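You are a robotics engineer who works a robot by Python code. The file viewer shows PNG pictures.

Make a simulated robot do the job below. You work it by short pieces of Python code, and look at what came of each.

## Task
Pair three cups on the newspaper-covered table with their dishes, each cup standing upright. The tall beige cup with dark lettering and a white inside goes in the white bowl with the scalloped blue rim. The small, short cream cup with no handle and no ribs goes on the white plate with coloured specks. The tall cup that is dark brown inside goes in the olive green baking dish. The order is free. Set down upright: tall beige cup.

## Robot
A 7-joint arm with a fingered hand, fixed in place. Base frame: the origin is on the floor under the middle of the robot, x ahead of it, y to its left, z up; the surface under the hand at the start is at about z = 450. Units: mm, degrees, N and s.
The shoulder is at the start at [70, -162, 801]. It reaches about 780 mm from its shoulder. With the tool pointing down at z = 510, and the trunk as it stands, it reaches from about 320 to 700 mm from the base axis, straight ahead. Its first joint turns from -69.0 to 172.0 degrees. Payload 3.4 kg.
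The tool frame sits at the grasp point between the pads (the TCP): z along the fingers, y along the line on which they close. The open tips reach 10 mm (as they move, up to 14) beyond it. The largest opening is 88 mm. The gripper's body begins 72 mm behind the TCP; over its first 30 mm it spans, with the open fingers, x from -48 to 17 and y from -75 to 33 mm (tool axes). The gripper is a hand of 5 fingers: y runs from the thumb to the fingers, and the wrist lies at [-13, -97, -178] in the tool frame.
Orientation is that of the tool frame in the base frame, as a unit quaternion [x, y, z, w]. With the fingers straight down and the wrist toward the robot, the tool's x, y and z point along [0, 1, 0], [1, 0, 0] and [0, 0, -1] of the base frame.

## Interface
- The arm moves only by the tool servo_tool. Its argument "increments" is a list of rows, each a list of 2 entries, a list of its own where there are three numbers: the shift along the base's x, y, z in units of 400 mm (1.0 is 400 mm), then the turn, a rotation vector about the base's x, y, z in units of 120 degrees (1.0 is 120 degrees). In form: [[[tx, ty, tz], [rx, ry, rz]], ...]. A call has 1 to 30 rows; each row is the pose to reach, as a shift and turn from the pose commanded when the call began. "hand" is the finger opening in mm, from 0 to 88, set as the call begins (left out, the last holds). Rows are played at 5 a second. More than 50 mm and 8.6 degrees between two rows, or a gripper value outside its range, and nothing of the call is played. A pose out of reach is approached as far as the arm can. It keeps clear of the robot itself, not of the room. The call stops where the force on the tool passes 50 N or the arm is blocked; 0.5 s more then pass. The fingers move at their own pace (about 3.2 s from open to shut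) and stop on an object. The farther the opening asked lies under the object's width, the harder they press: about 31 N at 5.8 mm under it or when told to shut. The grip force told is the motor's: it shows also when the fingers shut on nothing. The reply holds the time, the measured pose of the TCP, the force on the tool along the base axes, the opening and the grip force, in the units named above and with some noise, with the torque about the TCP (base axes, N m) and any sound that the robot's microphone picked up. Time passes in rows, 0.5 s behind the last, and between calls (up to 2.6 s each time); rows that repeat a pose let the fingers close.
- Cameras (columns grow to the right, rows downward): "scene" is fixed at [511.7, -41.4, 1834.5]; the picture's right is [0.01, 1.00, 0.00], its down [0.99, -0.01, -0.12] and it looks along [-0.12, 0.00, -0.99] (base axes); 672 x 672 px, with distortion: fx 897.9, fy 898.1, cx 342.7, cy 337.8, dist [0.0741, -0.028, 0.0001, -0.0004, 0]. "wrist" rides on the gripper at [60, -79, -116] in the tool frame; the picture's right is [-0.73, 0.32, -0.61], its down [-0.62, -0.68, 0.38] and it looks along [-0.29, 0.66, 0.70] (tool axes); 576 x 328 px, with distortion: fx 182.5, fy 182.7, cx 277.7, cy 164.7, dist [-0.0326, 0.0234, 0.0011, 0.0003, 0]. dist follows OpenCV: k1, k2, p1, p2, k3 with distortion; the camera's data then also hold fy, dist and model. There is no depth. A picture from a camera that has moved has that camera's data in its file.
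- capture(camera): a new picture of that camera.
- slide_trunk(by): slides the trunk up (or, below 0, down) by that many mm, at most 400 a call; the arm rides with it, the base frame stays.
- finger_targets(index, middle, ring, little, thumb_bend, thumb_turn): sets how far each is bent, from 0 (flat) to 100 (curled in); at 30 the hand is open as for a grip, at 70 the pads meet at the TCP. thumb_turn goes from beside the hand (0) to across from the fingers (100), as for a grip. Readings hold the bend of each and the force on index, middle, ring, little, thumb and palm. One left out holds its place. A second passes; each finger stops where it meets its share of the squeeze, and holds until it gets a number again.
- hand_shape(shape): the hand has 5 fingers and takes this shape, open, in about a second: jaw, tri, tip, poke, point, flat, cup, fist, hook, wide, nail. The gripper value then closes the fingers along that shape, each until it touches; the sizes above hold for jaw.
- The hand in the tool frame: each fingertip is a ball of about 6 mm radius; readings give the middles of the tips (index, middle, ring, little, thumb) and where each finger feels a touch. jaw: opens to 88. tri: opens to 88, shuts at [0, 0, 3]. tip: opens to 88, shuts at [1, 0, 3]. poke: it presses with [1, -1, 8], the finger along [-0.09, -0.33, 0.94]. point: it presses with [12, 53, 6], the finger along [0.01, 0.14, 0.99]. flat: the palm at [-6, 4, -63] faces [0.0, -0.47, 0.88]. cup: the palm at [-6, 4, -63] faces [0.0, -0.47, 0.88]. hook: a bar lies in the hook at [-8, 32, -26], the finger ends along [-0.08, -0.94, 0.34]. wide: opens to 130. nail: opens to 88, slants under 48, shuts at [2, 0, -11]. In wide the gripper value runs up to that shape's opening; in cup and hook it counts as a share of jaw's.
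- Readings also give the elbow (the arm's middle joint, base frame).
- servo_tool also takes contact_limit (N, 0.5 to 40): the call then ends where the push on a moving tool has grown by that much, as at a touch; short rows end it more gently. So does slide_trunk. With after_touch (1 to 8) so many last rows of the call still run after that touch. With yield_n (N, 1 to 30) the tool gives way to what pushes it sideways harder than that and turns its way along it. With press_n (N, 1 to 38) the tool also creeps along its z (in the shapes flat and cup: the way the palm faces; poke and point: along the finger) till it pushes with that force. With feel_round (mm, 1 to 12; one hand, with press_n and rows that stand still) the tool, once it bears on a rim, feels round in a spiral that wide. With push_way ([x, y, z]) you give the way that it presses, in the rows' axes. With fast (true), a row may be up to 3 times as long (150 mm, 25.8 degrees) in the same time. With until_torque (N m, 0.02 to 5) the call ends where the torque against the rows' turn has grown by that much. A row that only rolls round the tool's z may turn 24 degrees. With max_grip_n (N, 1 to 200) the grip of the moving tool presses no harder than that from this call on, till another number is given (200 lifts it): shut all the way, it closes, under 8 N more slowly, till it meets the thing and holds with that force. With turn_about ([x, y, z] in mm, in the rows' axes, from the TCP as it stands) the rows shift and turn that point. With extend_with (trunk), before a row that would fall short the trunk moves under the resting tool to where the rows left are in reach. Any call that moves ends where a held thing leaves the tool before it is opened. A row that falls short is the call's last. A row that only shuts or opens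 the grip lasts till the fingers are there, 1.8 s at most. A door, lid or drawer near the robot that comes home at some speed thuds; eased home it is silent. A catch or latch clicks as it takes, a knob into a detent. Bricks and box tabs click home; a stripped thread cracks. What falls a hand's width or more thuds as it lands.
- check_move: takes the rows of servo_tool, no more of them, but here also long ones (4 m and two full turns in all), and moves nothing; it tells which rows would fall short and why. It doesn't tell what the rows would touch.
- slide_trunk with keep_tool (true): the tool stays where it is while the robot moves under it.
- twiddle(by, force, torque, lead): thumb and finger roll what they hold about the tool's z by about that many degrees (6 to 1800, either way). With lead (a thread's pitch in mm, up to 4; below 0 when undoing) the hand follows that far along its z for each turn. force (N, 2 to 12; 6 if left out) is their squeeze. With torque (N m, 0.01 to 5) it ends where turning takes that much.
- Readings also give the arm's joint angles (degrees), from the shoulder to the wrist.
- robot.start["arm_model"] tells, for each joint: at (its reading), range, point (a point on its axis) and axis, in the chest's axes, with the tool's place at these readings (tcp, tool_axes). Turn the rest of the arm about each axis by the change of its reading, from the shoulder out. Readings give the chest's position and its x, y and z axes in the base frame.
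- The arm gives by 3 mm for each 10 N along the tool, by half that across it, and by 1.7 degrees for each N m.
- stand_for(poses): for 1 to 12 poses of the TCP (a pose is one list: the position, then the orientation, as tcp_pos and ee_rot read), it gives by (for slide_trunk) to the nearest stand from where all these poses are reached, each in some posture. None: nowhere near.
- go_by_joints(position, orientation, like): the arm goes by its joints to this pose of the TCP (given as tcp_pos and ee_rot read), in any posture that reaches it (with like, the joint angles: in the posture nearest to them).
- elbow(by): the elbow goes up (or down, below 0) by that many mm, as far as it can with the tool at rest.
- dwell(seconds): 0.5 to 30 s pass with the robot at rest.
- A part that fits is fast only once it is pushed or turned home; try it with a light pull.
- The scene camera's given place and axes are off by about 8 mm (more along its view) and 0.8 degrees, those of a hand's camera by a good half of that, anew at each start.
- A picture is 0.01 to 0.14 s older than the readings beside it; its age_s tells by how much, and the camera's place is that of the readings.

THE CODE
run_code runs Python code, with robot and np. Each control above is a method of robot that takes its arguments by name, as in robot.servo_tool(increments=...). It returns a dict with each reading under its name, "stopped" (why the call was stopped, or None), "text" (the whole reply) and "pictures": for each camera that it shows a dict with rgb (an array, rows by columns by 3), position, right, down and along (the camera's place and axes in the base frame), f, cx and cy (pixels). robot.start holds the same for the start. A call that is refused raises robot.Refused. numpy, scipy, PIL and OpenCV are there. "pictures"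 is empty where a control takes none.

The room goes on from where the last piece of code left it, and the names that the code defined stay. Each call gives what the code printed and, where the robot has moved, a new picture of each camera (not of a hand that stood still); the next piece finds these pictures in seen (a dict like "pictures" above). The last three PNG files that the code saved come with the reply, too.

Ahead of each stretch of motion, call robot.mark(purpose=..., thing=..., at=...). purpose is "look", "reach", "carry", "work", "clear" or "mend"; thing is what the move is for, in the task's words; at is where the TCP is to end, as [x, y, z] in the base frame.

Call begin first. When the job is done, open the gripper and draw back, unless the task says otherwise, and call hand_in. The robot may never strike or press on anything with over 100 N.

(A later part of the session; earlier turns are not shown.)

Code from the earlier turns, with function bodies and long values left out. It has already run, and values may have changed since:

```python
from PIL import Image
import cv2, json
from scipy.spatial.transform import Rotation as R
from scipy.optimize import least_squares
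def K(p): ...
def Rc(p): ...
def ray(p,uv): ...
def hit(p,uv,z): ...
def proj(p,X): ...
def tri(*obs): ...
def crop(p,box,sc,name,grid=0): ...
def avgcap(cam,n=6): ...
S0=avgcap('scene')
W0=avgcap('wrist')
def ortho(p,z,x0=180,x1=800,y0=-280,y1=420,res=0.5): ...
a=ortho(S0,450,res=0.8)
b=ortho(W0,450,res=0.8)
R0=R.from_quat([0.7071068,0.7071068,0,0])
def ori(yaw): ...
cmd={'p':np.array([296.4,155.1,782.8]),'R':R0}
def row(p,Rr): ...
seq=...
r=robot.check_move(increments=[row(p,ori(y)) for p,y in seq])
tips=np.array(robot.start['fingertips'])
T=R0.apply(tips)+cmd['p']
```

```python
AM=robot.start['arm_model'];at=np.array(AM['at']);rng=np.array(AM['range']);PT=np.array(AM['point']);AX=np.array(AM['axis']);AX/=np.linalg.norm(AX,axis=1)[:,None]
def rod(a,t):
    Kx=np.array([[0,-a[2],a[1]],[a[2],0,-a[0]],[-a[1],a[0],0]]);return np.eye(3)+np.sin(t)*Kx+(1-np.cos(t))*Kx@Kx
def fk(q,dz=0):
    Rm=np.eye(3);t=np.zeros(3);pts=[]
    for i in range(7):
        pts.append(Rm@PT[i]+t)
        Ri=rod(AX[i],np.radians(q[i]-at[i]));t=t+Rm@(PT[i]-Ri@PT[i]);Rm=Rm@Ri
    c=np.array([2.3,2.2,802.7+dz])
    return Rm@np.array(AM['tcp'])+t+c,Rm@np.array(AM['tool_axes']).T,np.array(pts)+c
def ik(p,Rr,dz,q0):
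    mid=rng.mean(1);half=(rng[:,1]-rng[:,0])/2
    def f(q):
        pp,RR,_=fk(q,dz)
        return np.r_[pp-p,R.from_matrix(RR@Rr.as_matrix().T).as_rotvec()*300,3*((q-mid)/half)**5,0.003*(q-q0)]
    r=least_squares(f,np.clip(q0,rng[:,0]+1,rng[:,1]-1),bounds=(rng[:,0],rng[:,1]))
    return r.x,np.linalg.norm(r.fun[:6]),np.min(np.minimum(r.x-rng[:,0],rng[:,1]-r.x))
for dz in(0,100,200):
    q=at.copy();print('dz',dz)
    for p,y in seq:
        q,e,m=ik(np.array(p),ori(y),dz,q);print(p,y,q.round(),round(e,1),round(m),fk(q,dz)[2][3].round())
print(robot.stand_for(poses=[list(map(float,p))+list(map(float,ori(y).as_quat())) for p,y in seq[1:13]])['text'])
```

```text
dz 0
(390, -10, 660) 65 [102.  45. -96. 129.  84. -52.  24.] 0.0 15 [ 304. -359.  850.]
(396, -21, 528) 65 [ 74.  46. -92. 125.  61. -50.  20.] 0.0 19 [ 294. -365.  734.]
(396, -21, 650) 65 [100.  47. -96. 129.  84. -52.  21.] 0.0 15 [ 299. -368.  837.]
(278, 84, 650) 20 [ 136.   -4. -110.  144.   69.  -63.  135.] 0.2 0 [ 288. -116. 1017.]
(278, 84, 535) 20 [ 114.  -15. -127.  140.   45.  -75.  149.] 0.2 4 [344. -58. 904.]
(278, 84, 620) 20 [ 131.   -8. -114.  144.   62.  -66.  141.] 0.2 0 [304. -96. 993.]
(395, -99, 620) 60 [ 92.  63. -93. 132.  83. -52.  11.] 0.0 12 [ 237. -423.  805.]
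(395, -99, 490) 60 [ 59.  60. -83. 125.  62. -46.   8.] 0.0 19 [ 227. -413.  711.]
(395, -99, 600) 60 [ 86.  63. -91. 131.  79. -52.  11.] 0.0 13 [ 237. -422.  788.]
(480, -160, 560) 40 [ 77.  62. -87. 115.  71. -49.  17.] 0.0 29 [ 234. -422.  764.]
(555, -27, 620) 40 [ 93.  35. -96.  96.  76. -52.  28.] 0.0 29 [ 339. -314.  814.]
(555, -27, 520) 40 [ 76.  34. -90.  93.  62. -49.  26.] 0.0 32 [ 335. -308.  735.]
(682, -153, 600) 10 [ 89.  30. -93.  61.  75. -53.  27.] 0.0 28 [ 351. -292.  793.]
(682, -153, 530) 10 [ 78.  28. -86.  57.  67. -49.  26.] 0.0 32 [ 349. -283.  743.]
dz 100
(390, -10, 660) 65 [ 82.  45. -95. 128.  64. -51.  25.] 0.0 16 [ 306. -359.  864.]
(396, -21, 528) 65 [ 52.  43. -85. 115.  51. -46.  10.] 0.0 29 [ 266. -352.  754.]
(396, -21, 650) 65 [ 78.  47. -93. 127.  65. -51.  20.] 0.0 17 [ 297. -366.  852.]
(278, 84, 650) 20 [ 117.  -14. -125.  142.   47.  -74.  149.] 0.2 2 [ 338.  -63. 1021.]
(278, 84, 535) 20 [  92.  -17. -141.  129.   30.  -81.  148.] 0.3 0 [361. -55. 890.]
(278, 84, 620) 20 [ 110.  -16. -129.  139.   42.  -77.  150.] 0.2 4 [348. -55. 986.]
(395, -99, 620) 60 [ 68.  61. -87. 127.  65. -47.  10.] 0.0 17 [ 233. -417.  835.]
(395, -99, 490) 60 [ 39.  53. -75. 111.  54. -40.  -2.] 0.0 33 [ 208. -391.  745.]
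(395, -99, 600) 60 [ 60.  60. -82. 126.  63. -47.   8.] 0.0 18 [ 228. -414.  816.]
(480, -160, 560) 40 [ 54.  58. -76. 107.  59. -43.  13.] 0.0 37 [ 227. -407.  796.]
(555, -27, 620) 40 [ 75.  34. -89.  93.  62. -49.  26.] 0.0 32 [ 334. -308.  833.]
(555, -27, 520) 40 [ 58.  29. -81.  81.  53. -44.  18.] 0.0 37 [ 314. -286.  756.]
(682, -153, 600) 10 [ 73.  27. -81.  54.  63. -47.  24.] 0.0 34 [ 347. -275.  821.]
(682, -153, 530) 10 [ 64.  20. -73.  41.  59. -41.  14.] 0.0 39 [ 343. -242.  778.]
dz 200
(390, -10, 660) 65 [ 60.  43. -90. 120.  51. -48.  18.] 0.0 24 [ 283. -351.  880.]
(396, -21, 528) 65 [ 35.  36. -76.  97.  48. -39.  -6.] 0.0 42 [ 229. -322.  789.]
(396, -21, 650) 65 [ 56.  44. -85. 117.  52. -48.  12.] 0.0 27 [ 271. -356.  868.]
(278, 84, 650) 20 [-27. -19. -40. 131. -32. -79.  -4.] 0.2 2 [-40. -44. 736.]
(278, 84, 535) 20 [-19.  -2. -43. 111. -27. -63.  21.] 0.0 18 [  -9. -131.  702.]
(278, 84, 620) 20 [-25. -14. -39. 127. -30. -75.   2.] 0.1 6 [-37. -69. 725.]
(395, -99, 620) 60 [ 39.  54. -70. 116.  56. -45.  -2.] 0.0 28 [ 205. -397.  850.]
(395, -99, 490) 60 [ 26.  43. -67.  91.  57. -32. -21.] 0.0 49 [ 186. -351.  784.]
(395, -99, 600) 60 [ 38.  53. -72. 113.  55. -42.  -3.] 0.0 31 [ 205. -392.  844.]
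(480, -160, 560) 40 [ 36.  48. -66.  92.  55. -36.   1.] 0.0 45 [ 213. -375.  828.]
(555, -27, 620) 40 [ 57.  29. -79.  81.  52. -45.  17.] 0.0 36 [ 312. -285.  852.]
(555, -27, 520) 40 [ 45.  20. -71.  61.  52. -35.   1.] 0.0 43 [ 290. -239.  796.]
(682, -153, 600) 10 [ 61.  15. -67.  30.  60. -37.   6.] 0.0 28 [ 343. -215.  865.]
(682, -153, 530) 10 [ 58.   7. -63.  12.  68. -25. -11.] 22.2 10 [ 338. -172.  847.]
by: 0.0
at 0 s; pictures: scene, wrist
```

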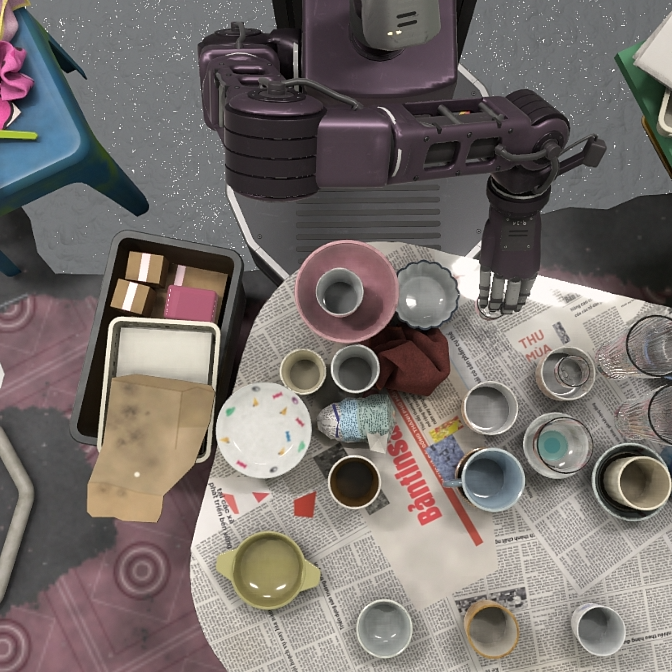

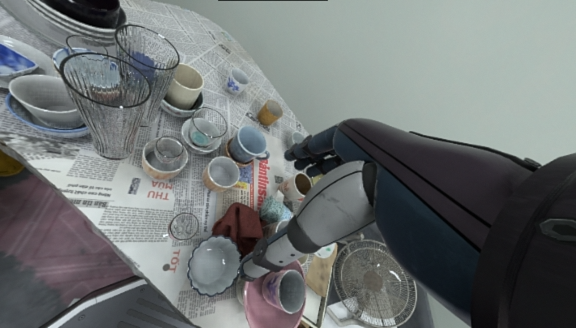

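```python
qs=np.array([80,40,-92,120,65,-50,25.])
for dz in(0,100,200):
  for y in(-40,-20,0,20,40,60,90,120,135,150,170):
    out=[]
    for z in(535,620):
        q,e,m=ik(np.array([278,84,z]),ori(y),dz,qs+np.array([0,0,0,0,0,0,60-y]));out.append((q.round(),round(float(e),1),round(m)))
    print(dz,y,*out[0],'|',*out[1])
```

```text
0 -40 [ 114.  -23. -119.  118.   92.  -81.  172.] 23.4 0 | [ 139.  -23. -112.  123.  109.  -71.  168.] 0.2 0
0 -20 [ 114.  -23. -121.  129.   76.  -81.  171.] 4.1 0 | [ 138.  -20. -111.  131.   94.  -69.  162.] 0.1 3
0 0 [ 116.  -22. -124.  135.   61.  -77.  163.] 0.3 1 | [ 135.  -15. -112.  139.   77.  -68.  154.] 0.1 5
0 20 [ 114.  -15. -127.  140.   45.  -75.  149.] 0.2 4 | [ 131.   -8. -114.  144.   62.  -66.  141.] 0.2 0
0 40 [ 107.   -3. -127.  143.   31.  -70.  125.] 0.2 1 | [ 124.    2. -114.  144.   52.  -60.  117.] 8.9 0
0 60 [  93.   14. -117.  141.   32.  -63.   85.] 0.1 3 | [ 111.   15. -109.  144.   52.  -56.   86.] 3.3 0
0 90 [  78.   25. -100.  134.   57.  -52.   25.] 0.0 10 | [ 96.  25. -96. 137.  74. -50.  29.] 0.1 7
0 120 [ 79.  23. -98. 122.  90. -51. -25.] 0.0 22 | [ 93.  23. -94. 125. 104. -51. -23.] 0.0 19
0 135 [  82.   19. -100.  116.  104.  -54.  -46.] 0.0 27 | [ 94.  19. -96. 119. 117. -56. -45.] 0.0 25
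0 150 [  86.   14. -104.  110.  115.  -58.  -66.] 0.0 23 | [ 97.  15. -99. 113. 127. -61. -64.] 0.0 20
0 170 [  92.    6. -110.  103.  127.  -64.  -89.] 0.0 17 | [ 103.    7. -105.  106.  138.  -68.  -88.] 0.0 13
100 -40 [  93.  -23. -132.  108.   77.  -81.  172.] 37.1 0 | [ 111.  -23. -121.  117.   90.  -81.  172.] 26.9 0
100 -20 [  94.  -23. -135.  119.   60.  -81.  172.] 19.9 0 | [ 111.  -23. -123.  128.   74.  -81.  172.] 7.8 0
100 0 [  95.  -23. -139.  124.   46.  -81.  163.] 7.8 0 | [ 112.  -23. -126.  134.   59.  -79.  164.] 0.3 0
100 20 [  92.  -17. -141.  129.   30.  -81.  148.] 0.3 0 | [ 110.  -16. -129.  139.   42.  -77.  150.] 0.2 4
100 40 [  81.    3. -132.  131.   15.  -76.  111.] 0.1 5 | [ 104.   -4. -129.  141.   29.  -72.  125.] 0.2 3
100 60 [  63.   21. -111.  129.   18.  -65.   64.] 0.0 15 | [  89.   15. -118.  140.   29.  -64.   84.] 0.1 4
100 90 [ 56.  27. -97. 123.  46. -52.  11.] 0.0 21 | [  75.   25. -100.  132.   55.  -53.   24.] 0.0 12
100 120 [ 62.  22. -98. 112.  79. -51. -35.] 0.0 30 | [ 76.  23. -98. 121.  88. -51. -26.] 0.0 23
100 135 [  66.   18. -102.  106.   93.  -54.  -54.] 0.0 27 | [  80.   19. -101.  115.  102.  -54.  -47.] 0.0 27
100 150 [  71.   13. -107.  101.  104.  -57.  -72.] 0.0 24 | [  84.   14. -105.  109.  113.  -57.  -66.] 0.0 24
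100 170 [  77.    4. -114.   94.  116.  -63.  -93.] 0.0 18 | [  90.    6. -111.  102.  125.  -63.  -89.] 0.0 18
200 -40 [  73.  -23. -142.   92.   63.  -81.  172.] 27.7 0 | [  90.  -23. -134.  106.   75.  -81.  172.] 37.1 0
200 -20 [  74.  -23. -147.  101.   49.  -81.  169.] 14.9 0 | [  91.  -23. -137.  117.   58.  -81.  172.] 20.5 0
200 0 [-22.  -9. -43. 107. -44. -67.  41.] 0.0 14 | [  92.  -23. -141.  122.   44.  -81.  163.] 8.3 0
200 20 [-18.  -2. -43. 111. -27. -64.  21.] 0.0 17 | [  89.  -17. -142.  126.   28.  -81.  147.] 0.3 0
200 40 [-11.   7. -47. 113.  -7. -64.   7.] 0.0 17 | [  75.    7. -130.  128.   13.  -77.  106.] 0.1 4
200 60 [ 30.  25. -89. 112.  11. -56.  34.] 0.0 25 | [  58.   23. -109.  127.   16.  -64.   60.] 0.0 17
200 90 [ 35.  25. -87. 105.  43. -47. -10.] 0.0 34 | [ 52.  27. -96. 120.  45. -52.   8.] 0.0 24
200 120 [ 46.  20. -94.  95.  75. -50. -51.] 0.0 31 | [ 59.  22. -98. 110.  78. -51. -37.] 0.0 30
200 135 [  52.   15. -100.   89.   87.  -53.  -68.] 0.0 28 | [  64.   18. -102.  104.   91.  -54.  -56.] 0.0 27
200 150 [  57.   10. -106.   84.   98.  -57.  -84.] 0.0 24 | [  69.   12. -107.   99.  103.  -57.  -73.] 0.0 24
200 170 [  62.    1. -115.   76.  108.  -64. -103.] 0.0 17 | [  75.    4. -114.   92.  114.  -63.  -94.] 0.0 18
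at 0 s; pictures: none, as the robot has not moved
```

```python
def campose(p,Rr):
    c=dict(W0);Rrel=Rr*R0.inv()
    c['position']=np.array(p)+Rrel.apply(W0['position']-np.array([296.4,155.1,782.8]))
    for k in('right','down','along'):c[k]=Rrel.apply(W0[k])
    return c
objs=np.array([[396,-21,520],[395,-99,500],[480,-158,515],[283,-35,540],[555,-27,520],[682,-153,480],[278,84,498]])
for p,y in[((345,60,735),60),((350,20,730),45),((350,0,720),60),((360,-10,715),70),((396,-21,660),120)]:
    print(p,y,proj(campose(p,ori(y)),objs).round().tolist())
seq=[((350,20,730),45),((396,-21,660),120),((396,-21,528),120),((396,-21,640),120),((278,84,640),145),((278,84,535),145),((278,84,620),145),((395,-99,620),75),((395,-99,490),75),((395,-99,600),75),((480,-160,560),65),((555,-27,620),65),((555,-27,520),65),((682,-153,600),45),((682,-153,530),45)]
r=robot.check_move(increments=[row(p,ori(y)) for p,y in seq]);print(r['text'])
```

```text
(345, 60, 735) 60 [[226.0, 284.0], [218.0, 344.0], [272.0, 378.0], [139.0, 318.0], [298.0, 274.0], [332.0, 326.0], [152.0, 218.0]]
(350, 20, 730) 45 [[231.0, 248.0], [235.0, 296.0], [287.0, 308.0], [156.0, 290.0], [294.0, 227.0], [330.0, 263.0], [141.0, 204.0]]
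(350, 0, 720) 60 [[228.0, 243.0], [221.0, 298.0], [273.0, 331.0], [148.0, 259.0], [297.0, 243.0], [330.0, 297.0], [157.0, 179.0]]
(360, -10, 715) 70 [[223.0, 241.0], [206.0, 298.0], [255.0, 347.0], [139.0, 238.0], [295.0, 255.0], [325.0, 325.0], [166.0, 166.0]]
(396, -21, 660) 120 [[215.0, 225.0], [148.0, 262.0], [93.0, 430.0], [173.0, 148.0], [266.0, 341.0], [162.0, 908.0], [233.0, 142.0]]
every row is in reach
fingertips at the last pose, as now bent (base frame): [[713.0, -114.0, 527.0], [723.0, -124.0, 526.0], [733.0, -134.0, 529.0], [741.0, -144.0, 545.0], [646.0, -188.0, 528.0]]
at 0 s; pictures: scene, wrist
```

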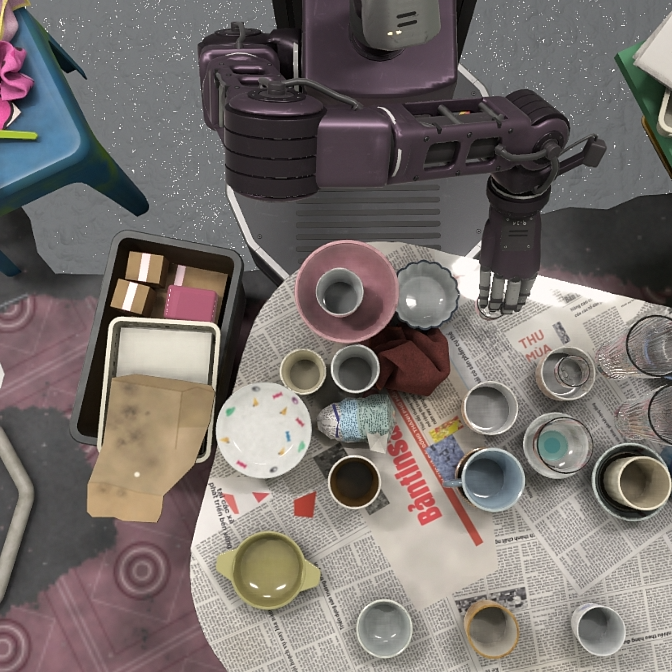

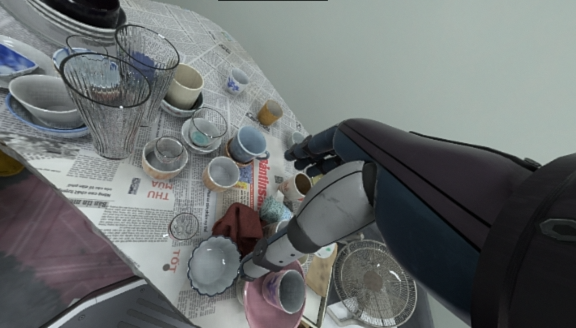

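```python
from scipy.interpolate import PchipInterpolator
cmd['yaw']=0.
KEYS=('time','tcp_pos','ee_rot','wrist_force','ft_torque','gripper_width','grip_force','bend','finger forces','fingertips','joint angles','elbow','stopped')
def plan(wps,step=22,rstep=6.5,nmin=3,smooth=0):
    # wps: list of (pos,yaw); eased, corner-rounded path
    Q=np.array([np.r_[cmd['p'],cmd['yaw']]]+[np.r_[p,y] for p,y in wps],float)
    D=[Q[0]]
    for a,b in zip(Q[:-1],Q[1:]):
        n=max(2,int(max(np.linalg.norm((b-a)[:3]),abs(b[3]-a[3]))))
        D+=list(np.linspace(a,b,n+1)[1:])
    D=np.array(D)
    if smooth:
        k=int(smooth);E=np.vstack([2*D[0]-D[k:0:-1],D,2*D[-1]-D[-2:-k-2:-1]])
        D=np.array([np.convolve(E[:,i],np.ones(2*k+1)/(2*k+1),'valid') for i in range(4)]).T
    d=np.diff(D,axis=0);c=np.r_[0,np.cumsum(np.maximum(np.linalg.norm(d[:,:3],axis=1)/step,abs(d[:,3])/rstep))]
    n=max(nmin,int(np.ceil(c[-1]+2.2)))
    v=np.minimum(1,np.minimum((np.arange(n)+.7)/2.7,(n-np.arange(n)-.4)/3.0));s=np.cumsum(v)/v.sum()*c[-1]
    return np.array([np.interp(s,c,D[:,i]) for i in range(4)]).T
def go(wps,step=22,rstep=6.5,nmin=3,smooth=0,hold=0,**kw):
    Pp=plan(wps,step,rstep,nmin,smooth)
    rows=[row(q[:3],ori(q[3])) for q in Pp];rows+=[rows[-1]]*hold
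    assert len(rows)<=30,len(rows)
    r=robot.servo_tool(increments=rows,**kw)
    if r['stopped']:
        cmd['p']=np.array(r['tcp_pos']);print('STOPPED',r['stopped'])
    else:
        cmd['p']=Pp[-1,:3].copy()
    cmd['yaw']=Pp[-1,3];cmd['R']=ori(cmd['yaw'])
    print(len(rows),'rows');print(r['text']);return r
robot.mark(purpose='reach',thing='tall beige cup',at=[396,-21,528])
r1=go([((360,25,720),45)])
S1=avgcap('scene');W1=avgcap('wrist')
crop(W1,(60,120,380,328),5,'w.png',10);
```

```text
10 rows
time: 3.0
tcp_pos: [361.9, 24.8, 720.6]
ee_rot: [0.385, 0.923, 0.0, 0.0]
wrist_force: [0.2, -0.1, 0.8]
ft_torque: [-0.02, -0.02, 0.01]
gripper_width: 87.8
grip_force: 0.1
shape: jaw
bend: [30.0, 30.0, 30.0, 30.0, 30.0, 97.0]
finger forces: [0.1, 0.1, 0.0, 0.1, 0.1, 0.1]
fingertips: [[5.6, 48.6, 1.4], [-9.3, 49.9, 3.6], [-23.2, 50.4, -0.8], [-35.7, 48.0, -15.7], [-0.2, -50.3, 0.8]]
joint angles: [128.5, 33.1, -106.9, 135.8, 81.7, -51.5, 66.0]
elbow: [291.0, -309.9, 965.2]
joints allow a turn about the tool's z of: [130.0, -120.0]
trunk travel left (down, up): [-287.0, 653.0]
chest position: [3.1, 1.5, 802.7]
chest axes: [[1.0, 0.0, -0.0035], [0.0, 1.0, -0.0019], [0.0035, 0.0019, 1.0]]
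at 3 s; pictures: scene, wrist, w.png
```

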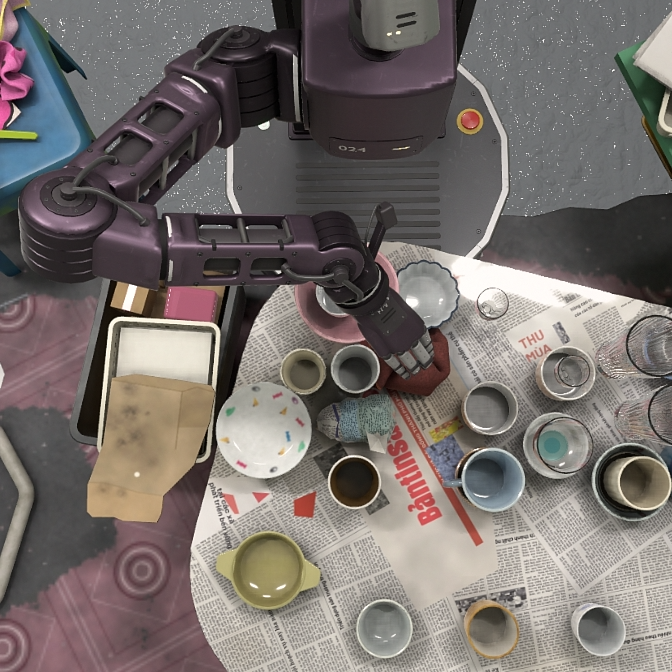

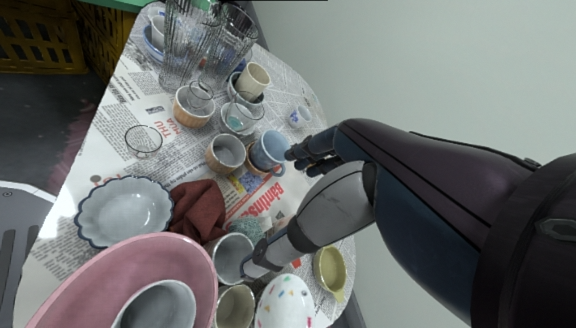

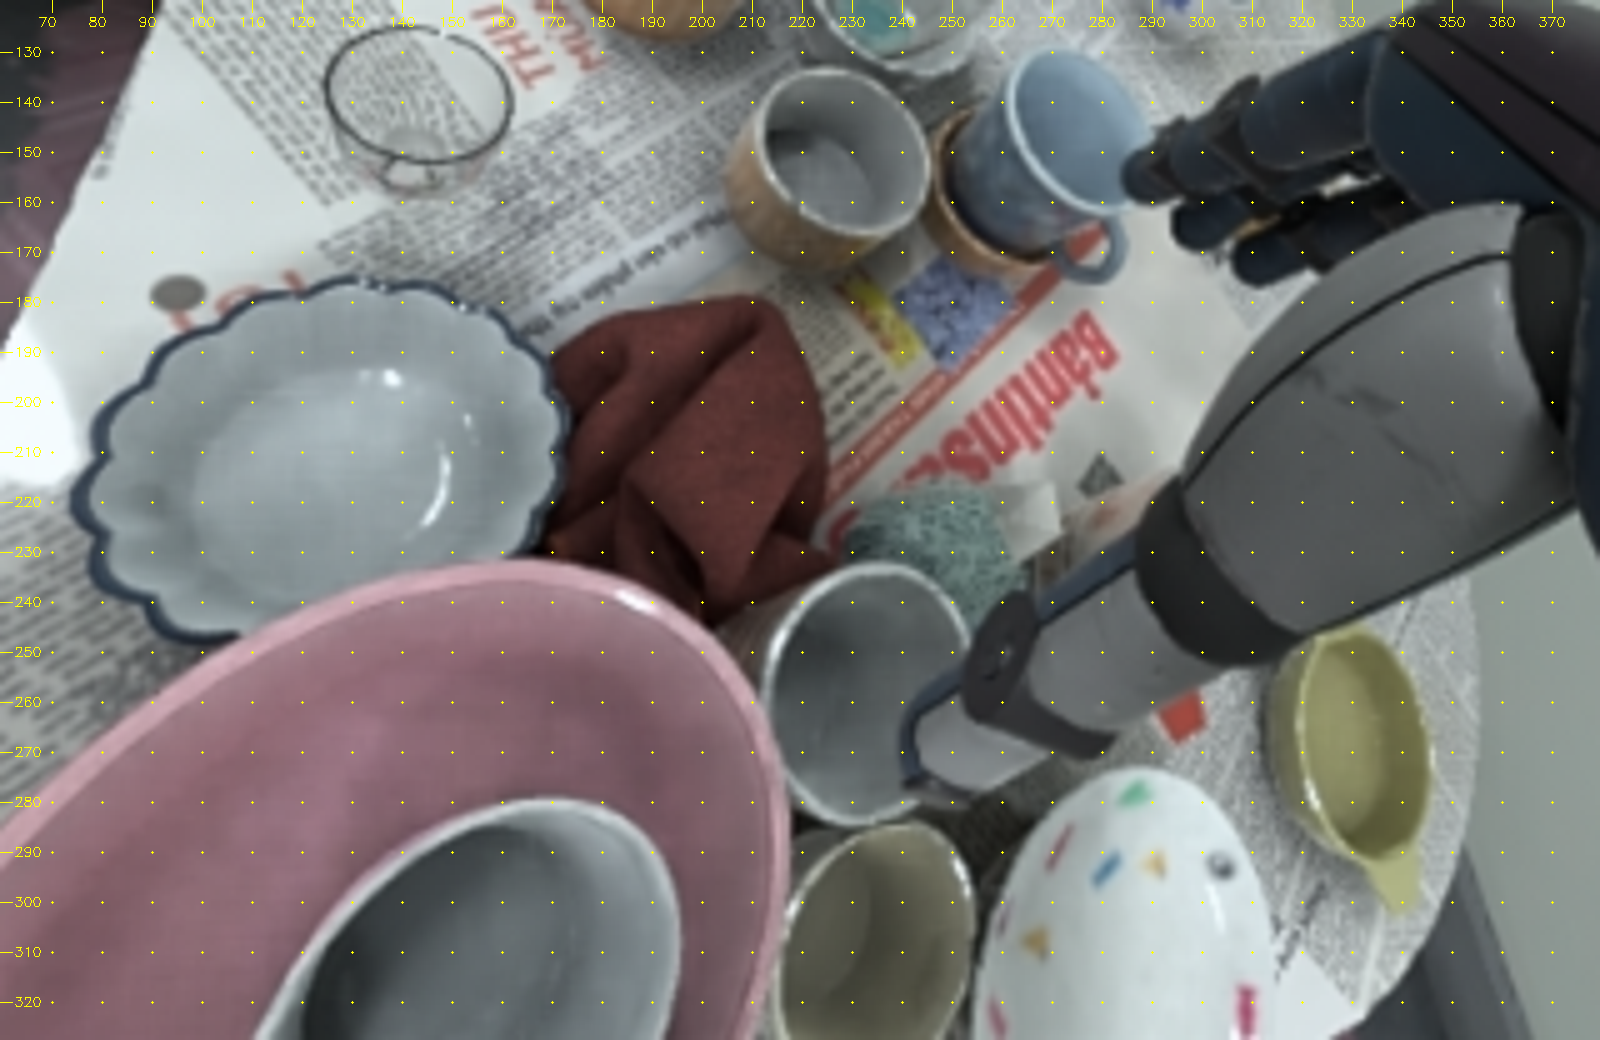

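```python
def matches(Sa,Wb,z=450,res=1.0,h=16,sr=14,thr=0.8):
    x0,y0=180,-280
    a=ortho(Sa,z,x1=830,res=res).astype(np.float32);b=ortho(Wb,z,x1=830,res=res).astype(np.float32)
    a=cv2.GaussianBlur(a,(0,0),1.5);b=cv2.GaussianBlur(b,(0,0),1.2)
    hp=lambda m:m-cv2.GaussianBlur(m,(0,0),8)
    a2,b2=hp(a),hp(b);out=[]
    for i in range(h+sr,a.shape[0]-h-sr,14):
        for j in range(h+sr,a.shape[1]-h-sr,14):
            X=np.array([x0+i*res,y0+j*res,z]);uv=proj(Sa,X)[0]
            if not(0<uv[0]<671 and 0<uv[1]<671) or not tmask[int(uv[1]),int(uv[0])]:continue
            t=a2[i-h:i+h+1,j-h:j+h+1]
            g=t.mean(2);gy,gx=np.gradient(g);ev=np.linalg.eigvalsh([[np.mean(gx*gx),np.mean(gx*gy)],[np.mean(gx*gy),np.mean(gy*gy)]])
            if ev[0]<3 or ev[0]/ev[1]<0.2:continue
            m=cv2.matchTemplate(b2[i-h-sr:i+h+sr+1,j-h-sr:j+h+sr+1],t,cv2.TM_CCOEFF_NORMED)
            k,l=np.unravel_index(m.argmax(),m.shape)
            if m[k,l]<thr or k in(0,2*sr) or l in(0,2*sr):continue
            dk=.5*(m[k-1,l]-m[k+1,l])/(m[k-1,l]-2*m[k,l]+m[k+1,l]);dl=.5*(m[k,l-1]-m[k,l+1])/(m[k,l-1]-2*m[k,l]+m[k,l+1])
            Y=X+np.array([k+dk-sr,l+dl-sr,0])*res
            out.append((uv,proj(Wb,Y)[0]))
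    return out
tmask=np.zeros((672,672),np.uint8)
cv2.fillPoly(tmask,[np.array([(295,275),(255,320),(232,390),(192,540),(195,600),(225,671),(671,671),(671,310),(400,242)])],1)
for c,rr in[((346,291),53),((424,294),36),((303,371),24),((355,368),25),((263,430),49),((354,481),28),((412,362),42),((360,420),42),((268,570),52),((490,408),30),((490,480),38),((565,373),32),((558,445),36),((632,482),42),((640,350),45),((650,412),40),((492,303),18),((384,628),30),((491,629),31),((598,629),30)]:
    cv2.circle(tmask,c,rr,0,-1)
tmask=cv2.erode(tmask,np.ones((17,17),np.uint8))
WV=[W0,W1];MT=[matches(S0,w) for w in WV];print([len(m) for m in MT])
def adj(p,d):
    # d: shift (camera axes, mm), rotation (camera axes, deg)
    c=dict(p);M=Rc(p);c['position']=np.array(p['position'])+M.T@d[:3]
    M2=R.from_rotvec(d[3:],degrees=True).as_matrix()@M
    c['right'],c['down'],c['along']=M2;return c
def hits(p,uv,z):
    n=cv2.undistortPoints(np.array(uv,float).reshape(-1,1,2),K(p),np.array(p['dist'],float))[:,0]
    d=np.c_[n,np.ones(len(n))]@Rc(p);o=np.array(p['position']);return o+d*((z-o[2])/d[:,2])[:,None]
def BA():
    n=len(WV)
    def f(x):
        Sc=adj(S0,x[:6]);res=[x[:6]/[5,5,8,.5,.5,.5],x[6:12]/[3,3,4,.3,.3,.3],[(x[12]-450)/3]]
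        for i,(w,m) in enumerate(zip(WV,MT)):
            e=x[13+6*i:19+6*i];res.append(e/[.5,.5,.5,.08,.08,.08])
            if not m:continue
            X=hits(Sc,[a for a,b in m],x[12]);rr=(proj(adj(w,x[6:12]+e),X)-np.array([b for a,b in m])).ravel()/0.5
            res.append(np.sign(rr)*np.sqrt(np.log1p(rr**2)))
        return np.concatenate(res)
    x=np.zeros(13+6*n);x[12]=450
    r=least_squares(f,x);cov=np.linalg.inv(r.jac.T@r.jac)
    with np.printoptions(precision=2):print(r.x[:13],'\n',np.sqrt(np.diag(cov))[:13],'rms',np.sqrt(np.mean(r.fun**2)))
    return r.x,adj(S0,r.x[:6]),[adj(w,r.x[6:12]+r.x[13+6*i:19+6*i]) for i,w in enumerate(WV)]
xb,SC,WC=BA()
print(proj(SC,T))
for n,a,b in[('blue speck',(287.7,436),(280.7,293)),('green',(301,446.5),(286.3,278.3)),('orange',(281,451),(290.6,292.4)),('grey',(273.3,469),(303.8,292.7)),('orange2',(283.5,411),(266.6,307.8)),('pink',(241,464),(308.8,322))]:
    print(n,*tri((SC,a),(WC[1],b)))
```

```text
[127, 116]
[  3.01  -3.66   1.87   0.12   0.38   0.13  -1.21   0.94   2.14   0.14  -0.17   0.19 452.02] 
 [4.26 3.72 6.45 0.16 0.18 0.24 1.78 1.62 2.37 0.17 0.13 0.18 2.51] rms 0.2745789035696386
[[515.2 307.4]
 [502.3 309. ]
 [491.1 309. ]
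 [482.2 305.1]
 [507.7 225.4]]
blue speck [ 489.  -127.1  505.7] [np.float64(0.0), np.float64(0.0)]
green [ 504.6 -107.3  514.2] [np.float64(0.1), np.float64(0.1)]
orange [ 510.9 -136.6  507. ] [np.float64(0.4), np.float64(0.4)]
grey [ 536.3 -147.6  515.4] [np.float64(0.2), np.float64(0.2)]
orange2 [ 452.3 -133.3  506. ] [np.float64(0.1), np.float64(0.1)]
pink [ 528.5 -194.6  514.9] [np.float64(0.3), np.float64(0.3)]
at 3 s; pictures: none, as the robot has not moved
```

```python
from scipy.ndimage import map_coordinates
def circ(c,n=72):
    t=np.linspace(0,2*np.pi,n,endpoint=False);return np.c_[c[0]+c[3]*np.cos(t),c[1]+c[3]*np.sin(t),np.full(n,c[2])]
def fitpts(obs,c0):
    def f(c):
        res=[]
        for p,uv in obs:
            C=proj(p,circ(c,720))
            for u in np.array(uv,float):
                i=np.argmin(np.linalg.norm(C-u,axis=1));t=C[(i+1)%720]-C[i-1];t/=np.linalg.norm(t);d=u-C[i];res.append(t[0]*d[1]-t[1]*d[0])
        return res
    r=least_squares(f,c0,diff_step=1e-4);return r.x,round(float(np.sqrt(np.mean(r.fun**2))),2)
def un(pts,x0,y0,sc):return [((a+.5)/sc-.5+x0,(b+.5)/sc-.5+y0) for a,b in pts]
s_=lambda p:un(p,205,230,5);w0_=lambda p:un(p,170,150,7);w1_=lambda p:un(p,60,120,5)
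OB={'beige':{'S':s_([(634,692),(872,692),(753,575),(753,812)]),0:w0_([(745,570),(762,520),(810,490)]),1:w1_([(875,567),(768,680),(800,603),(945,600),(865,820),(790,775),(967,650)])},
'cream':{'S':s_([(378,708),(603,708),(491,596),(491,822)]),1:w1_([(905,826),(970,900),(780,980),(820,865),(950,990),(790,915)])},
'pink':{'S':s_([(449,308),(969,308),(709,50),(709,565)]),0:w0_([(517,1050),(530,925),(555,1240),(915,810)]),1:w1_([(520,560),(790,850),(300,612),(100,750),(700,620),(765,720)])},
'bowl':{'S':s_([(1095,155),(1268,322),(1100,497),(1222,205),(1222,447),(975,205)]),0:w0_([(345,600),(130,840),(290,1020),(495,770),(180,690),(420,950)]),1:w1_([(370,283),(80,495),(565,420),(180,335),(190,638),(500,325)])},
'brown':{'S':s_([(619,1260),(878,1260),(748,1130),(748,1392)]),0:w0_([(912,163),(871,220),(890,285),(940,322),(993,255),(965,190)])},
'plate':{'S':s_([(55,1000),(535,1000),(295,762),(295,1241)]),0:w0_([(1075,757),(1148,680),(1020,725)]),1:w1_([(1140,767),(975,1000),(1030,850),(1250,870),(1278,1000)])},
'pinkcup':{'S':s_([(558,310),(792,310),(675,190),(675,428)]),0:w0_([(855,842),(760,990),(850,1143),(950,990)]),1:w1_([(550,800),(678,940),(400,850),(290,980)])},
'olive':{'S':un([(157,1052),(380,1052),(268,937),(268,1165)],180,220,3),1:w1_([(1345,625),(1300,720),(1432,760),(1385,862),(1325,810),(1400,660)])}}
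C={'beige':[396,-21,548,34],'cream':[395,-99,510,34],'pink':[283,-35,540,75],'bowl':[278,84,498,50],'brown':[555,-27,546,36],'plate':[480,-158,518,70],'pinkcup':[288,-44,590,33],'olive':[682,-153,490,55]}
def fitall():
    for n,o in OB.items():
        C[n],e=fitpts([(SC if k=='S' else WC[k],v) for k,v in o.items()],C[n]);print(n,C[n],e)
fitall()
def over(p,box,sc,name,cs=None,pts=None,grid=10,gam=1):
    img=(255*(p['rgb']/255.)**gam).astype(np.uint8)
    im=crop(img,box,sc,name,grid)
    for c in(cs if cs is not None else C.values()):
        X=circ(c,48)
        if (((X-p['position'])@p['along'])/np.linalg.norm(X-p['position'],axis=1)).min()<.2:continue
        for u in proj(p,X):cv2.circle(im,(int((u[0]-box[0]+.5)*sc),int((u[1]-box[1]+.5)*sc)),2,(0,255,0),-1)
    if pts is not None:
        for u in proj(p,pts):cv2.circle(im,(int((u[0]-box[0]+.5)*sc),int((u[1]-box[1]+.5)*sc)),3,(255,0,0),-1)
    Image.fromarray(im).save(name)
over(WC[0],(170,150,350,328),6,'w.png',gam=.7)
```

```text
beige [394.3 -27.6 551.5  33.7] 0.44
cream [ 394.9 -104.4  513.4   32.3] 0.71
pink [284.4 -38.8 560.   74.9] 0.67
bowl [280.2  77.8 501.4  51.8] 0.44
brown [554.6 -30.6 547.3  36.4] 0.25
plate [ 479.5 -161.6  521.3   68.9] 0.59
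pinkcup [288.9 -48.1 590.3  33.3] 0.48
olive [ 681.  -155.8  490.7   53.7] 0.38
at 3 s; pictures: w.png
```

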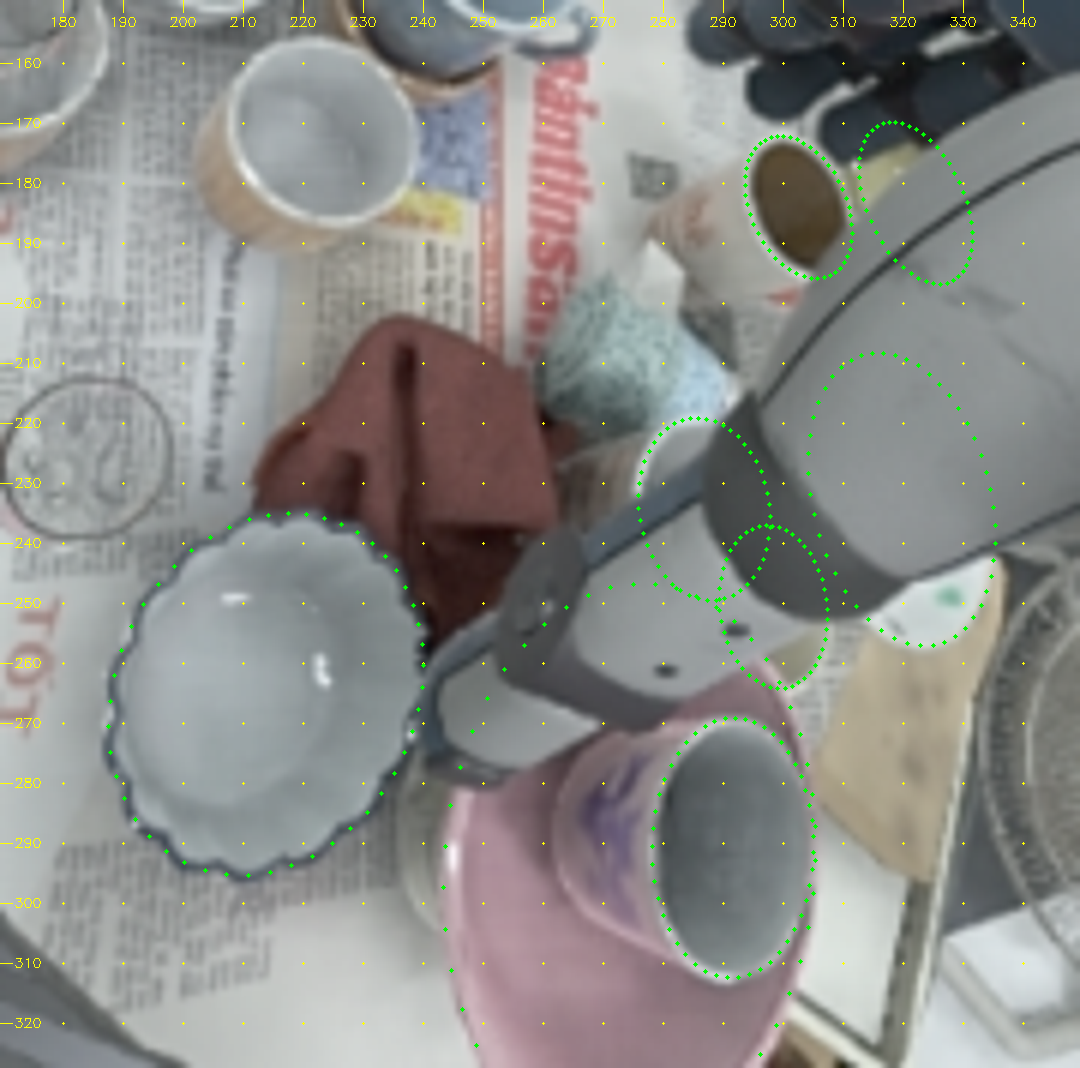

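```python
robot.mark(purpose='reach',thing='tall beige cup',at=[391,-29,530])
r2=go([((391,-29,665),98),((391,-29,612),108)],smooth=20)
S2=avgcap('scene');W2=avgcap('wrist')
WV.append(W2);MT.append(matches(S0,W2));print([len(m) for m in MT])
xb,SC,WC=BA();fitall()
over(WC[2],(40,70,360,328),5,'w.png',gam=.8)
```

```text
13 rows
time: 6.0
tcp_pos: [388.8, -29.0, 611.1]
ee_rot: [-0.156, 0.988, 0.0, -0.002]
wrist_force: [0.2, 0.4, -0.2]
ft_torque: [0.01, 0.0, 0.03]
gripper_width: 87.8
grip_force: 0.0
shape: jaw
bend: [30.0, 30.0, 30.0, 30.0, 30.0, 97.0]
finger forces: [0.0, 0.1, 0.0, 0.1, 0.0, 0.0]
fingertips: [[5.6, 48.6, 1.4], [-9.3, 49.9, 3.6], [-23.2, 50.4, -0.8], [-35.7, 48.0, -15.7], [-0.2, -50.3, 0.8]]
joint angles: [97.4, 42.9, -102.1, 114.0, 119.2, -53.7, -48.4]
elbow: [311.8, -351.9, 825.3]
joints allow a turn about the tool's z of: [220.0, -120.0]
trunk travel left (down, up): [-287.0, 653.0]
chest position: [3.3, 1.5, 802.5]
chest axes: [[1.0, 0.0001, -0.0036], [-0.0001, 1.0, -0.0019], [0.0036, 0.0019, 1.0]]
[127, 116, 61]
[  3.08  -1.94   5.3    0.13   0.34   0.2   -0.59  -0.24   4.1    0.15  -0.14   0.28 452.48] 
 [3.81 3.62 5.17 0.15 0.16 0.23 1.51 1.23 1.83 0.15 0.12 0.17 2.34] rms 0.2836641341178787
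beige [396.1 -26.7 551.7  33.6] 0.43
cream [ 396.9 -103.4  513.5   32.3] 0.69
pink [286.5 -38.  560.6  74.7] 0.61
bowl [282.2  78.2 502.1  51.6] 0.44
brown [556.  -29.6 547.6  36.3] 0.25
plate [ 481.2 -160.2  521.7   68.7] 0.58
pinkcup [291.  -47.2 590.4  33.3] 0.49
olive [ 682.  -154.3  491.3   53.6] 0.39
at 6 s; pictures: scene, wrist, w.png
```

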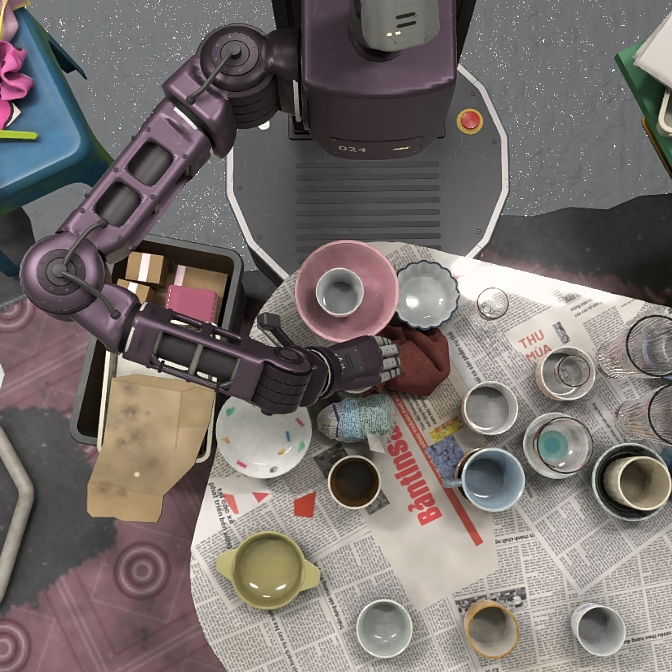

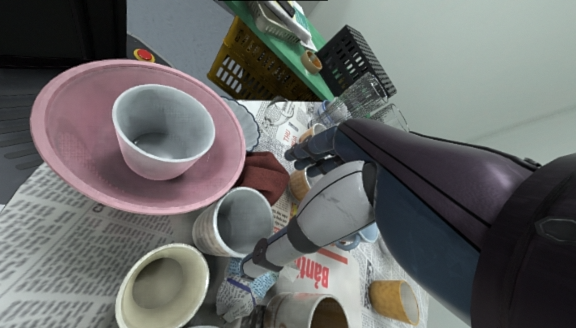

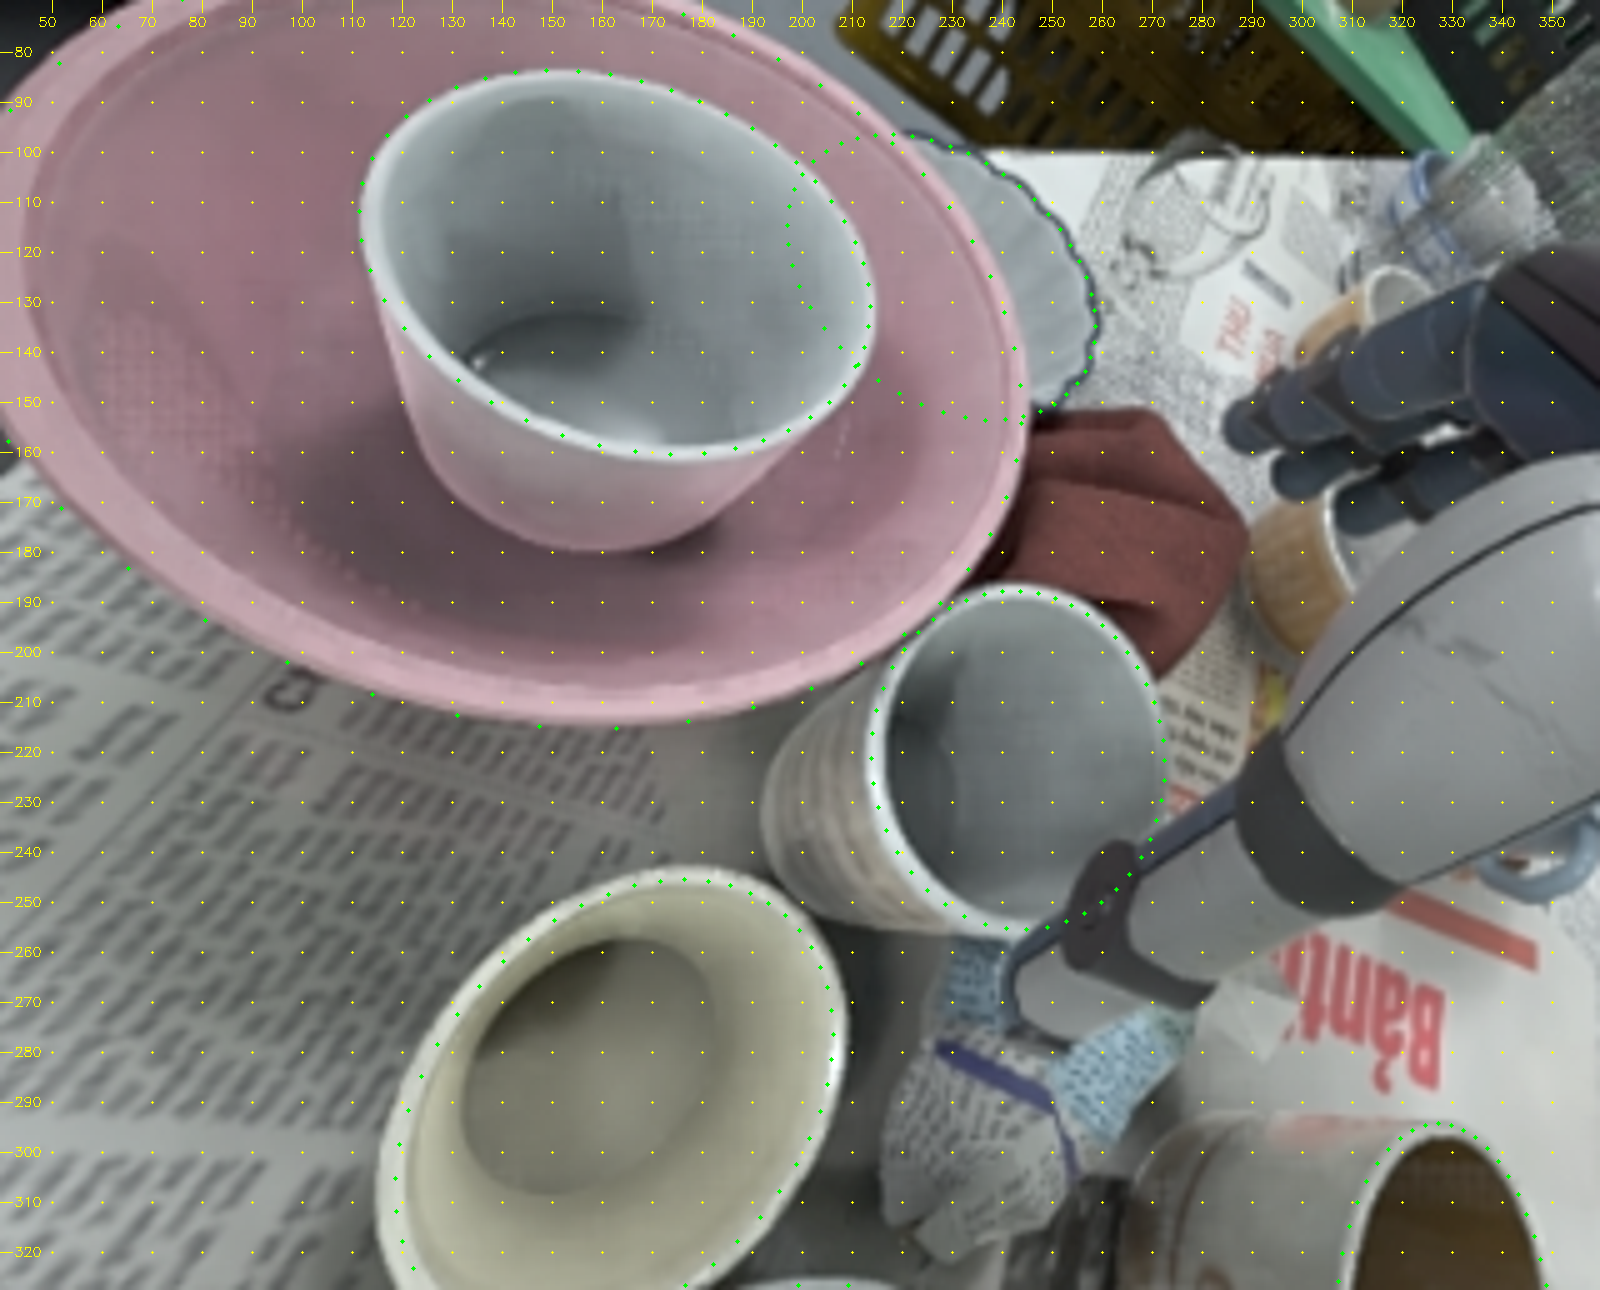

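```python
w2_=lambda p:un(p,40,70,5)
def tcp_from(w):
    Rm=R.from_matrix(Rc(w).T@Rc(W0));return w['position']-Rm.apply(W0['position']-np.array([296.4,155.1,782.8])),Rm.as_rotvec(degrees=True)
print(tcp_from(W2))
def fitbase(p,uv,c,z):
    def f(x):
        Cc=proj(p,circ([c[0],c[1],z,x[0]],720));return [np.min(np.linalg.norm(Cc-u,axis=1)) for u in np.array(uv)]
    r=least_squares(f,[28],diff_step=1e-3);return r.x,r.fun
print('base',fitbase(WC[2],w2_([(760,800),(775,735),(775,870),(820,918)]),C['beige'],453))
print('cloth',tri((SC,s_([(905,622)])[0]),(WC[1],w1_([(625,482)])[0])),tri((SC,s_([(1040,555)])[0]),(WC[1],w1_([(655,400)])[0])))
print('wrap',tri((SC,s_([(668,957)])[0]),(WC[2],w2_([(1052,1105)])[0])))
a=W2['rgb'][180:265,185:280].astype(float);a=np.clip((a-40)*2.0,0,255).astype(np.uint8)
Image.fromarray(a).resize((950,850),Image.LANCZOS).rotate(90,expand=True).save('w.png')
```

```text
(array([389.5, -26.4, 611.5]), array([  0.2,   0.1, 107.8]))
base (array([28.7]), array([0.8, 2.3, 1.6, 0.4]))
cloth (array([362.8,  40. , 462.5]), [np.float64(19.2), np.float64(19.2)]) (array([353.7,  64.6, 539. ]), [np.float64(7.7), np.float64(7.7)])
wrap (array([469.6, -51.8, 503.4]), [np.float64(0.0), np.float64(0.0)])
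at 6 s; pictures: w.png
```

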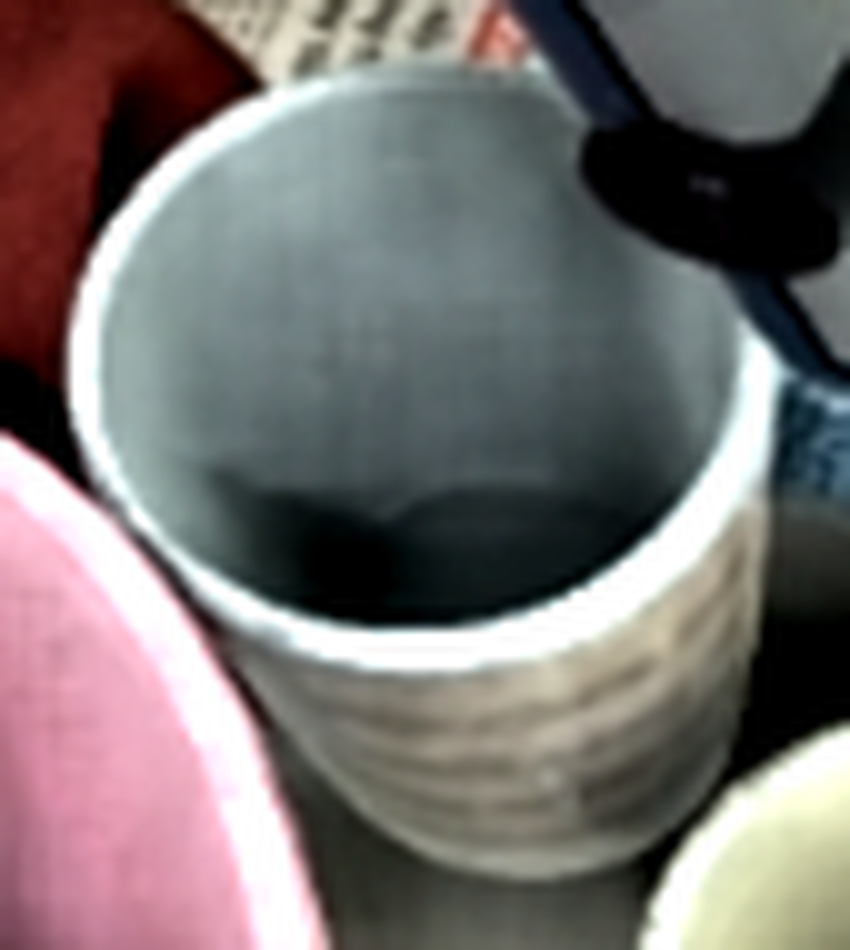

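```python
robot.mark(purpose='reach',thing='tall beige cup',at=[393.5,-28,531])
r=go([((393.5,-28,531),108)],step=16)
W3=avgcap('wrist',3)
over(WC[2] | adj(W3,xb[6:12]),(120,70,400,328),4,'w.png',gam=.8)
def grip(w,n=5,**kw):
    r=robot.servo_tool(increments=[[[0,0,0],[0,0,0]]]*n,hand=w,**kw);print(r['text']);return r
if not r['stopped'] and max(r['finger forces'])<1 and np.linalg.norm(r['wrist_force'])<2.5:
    r=grip(58,1,max_grip_n=16)
```

```text
8 rows
time: 8.0
tcp_pos: [393.1, -28.1, 530.2]
ee_rot: [-0.156, 0.988, 0.0, -0.002]
wrist_force: [-0.6, -0.7, 1.3]
ft_torque: [0.02, 0.03, -0.01]
gripper_width: 87.8
grip_force: 0.0
shape: jaw
bend: [30.0, 30.0, 30.0, 30.0, 30.0, 97.0]
finger forces: [0.0, 0.0, 0.0, 0.0, 0.1, 0.1]
fingertips: [[5.6, 48.6, 1.4], [-9.3, 49.9, 3.6], [-23.2, 50.4, -0.8], [-35.7, 48.0, -15.7], [-0.2, -50.3, 0.8]]
joint angles: [88.4, 40.9, -106.8, 109.8, 112.8, -47.0, -53.4]
elbow: [323.3, -340.9, 781.3]
joints allow a turn about the tool's z of: [20.0, -140.0]
trunk travel left (down, up): [-287.0, 653.0]
chest position: [3.0, 1.9, 801.6]
chest axes: [[1.0, 0.0001, -0.0036], [-0.0001, 1.0, -0.0018], [0.0036, 0.0018, 1.0]]
time: 9.3
tcp_pos: [393.2, -28.2, 530.0]
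ee_rot: [-0.156, 0.988, 0.0, -0.002]
wrist_force: [-0.2, -0.1, 0.4]
mean force: [0.19, -0.06, 0.11]
ft_torque: [0.02, 0.01, 0.02]
gripper_width: 59.9
grip_force: 13.0
shape: jaw
bend: [42.0, 42.0, 46.0, 48.0, 44.0, 99.0]
finger forces: [8.5, 5.3, 1.4, 0.0, 15.4, 0.0]
fingertips: [[4.9, 36.5, 3.6], [-9.9, 37.1, 2.9], [-23.0, 33.5, 0.5], [-34.8, 32.0, -10.0], [-0.4, -34.9, 3.1]]
touch: [[3.2, 33.1, 3.1], [-9.6, 34.9, 2.8], [-21.8, 29.3, -0.2], -, [-0.3, -31.0, 2.9]]
joint angles: [88.4, 40.9, -106.8, 109.8, 112.8, -47.0, -53.4]
elbow: [323.3, -340.9, 781.3]
joints allow a turn about the tool's z of: [20.0, -140.0]
trunk travel left (down, up): [-287.0, 653.0]
chest position: [3.1, 1.9, 801.6]
chest axes: [[1.0, 0.0001, -0.0037], [-0.0001, 1.0, -0.0019], [0.0037, 0.0019, 1.0]]
at 9 s; pictures: scene, wrist, w.png
```

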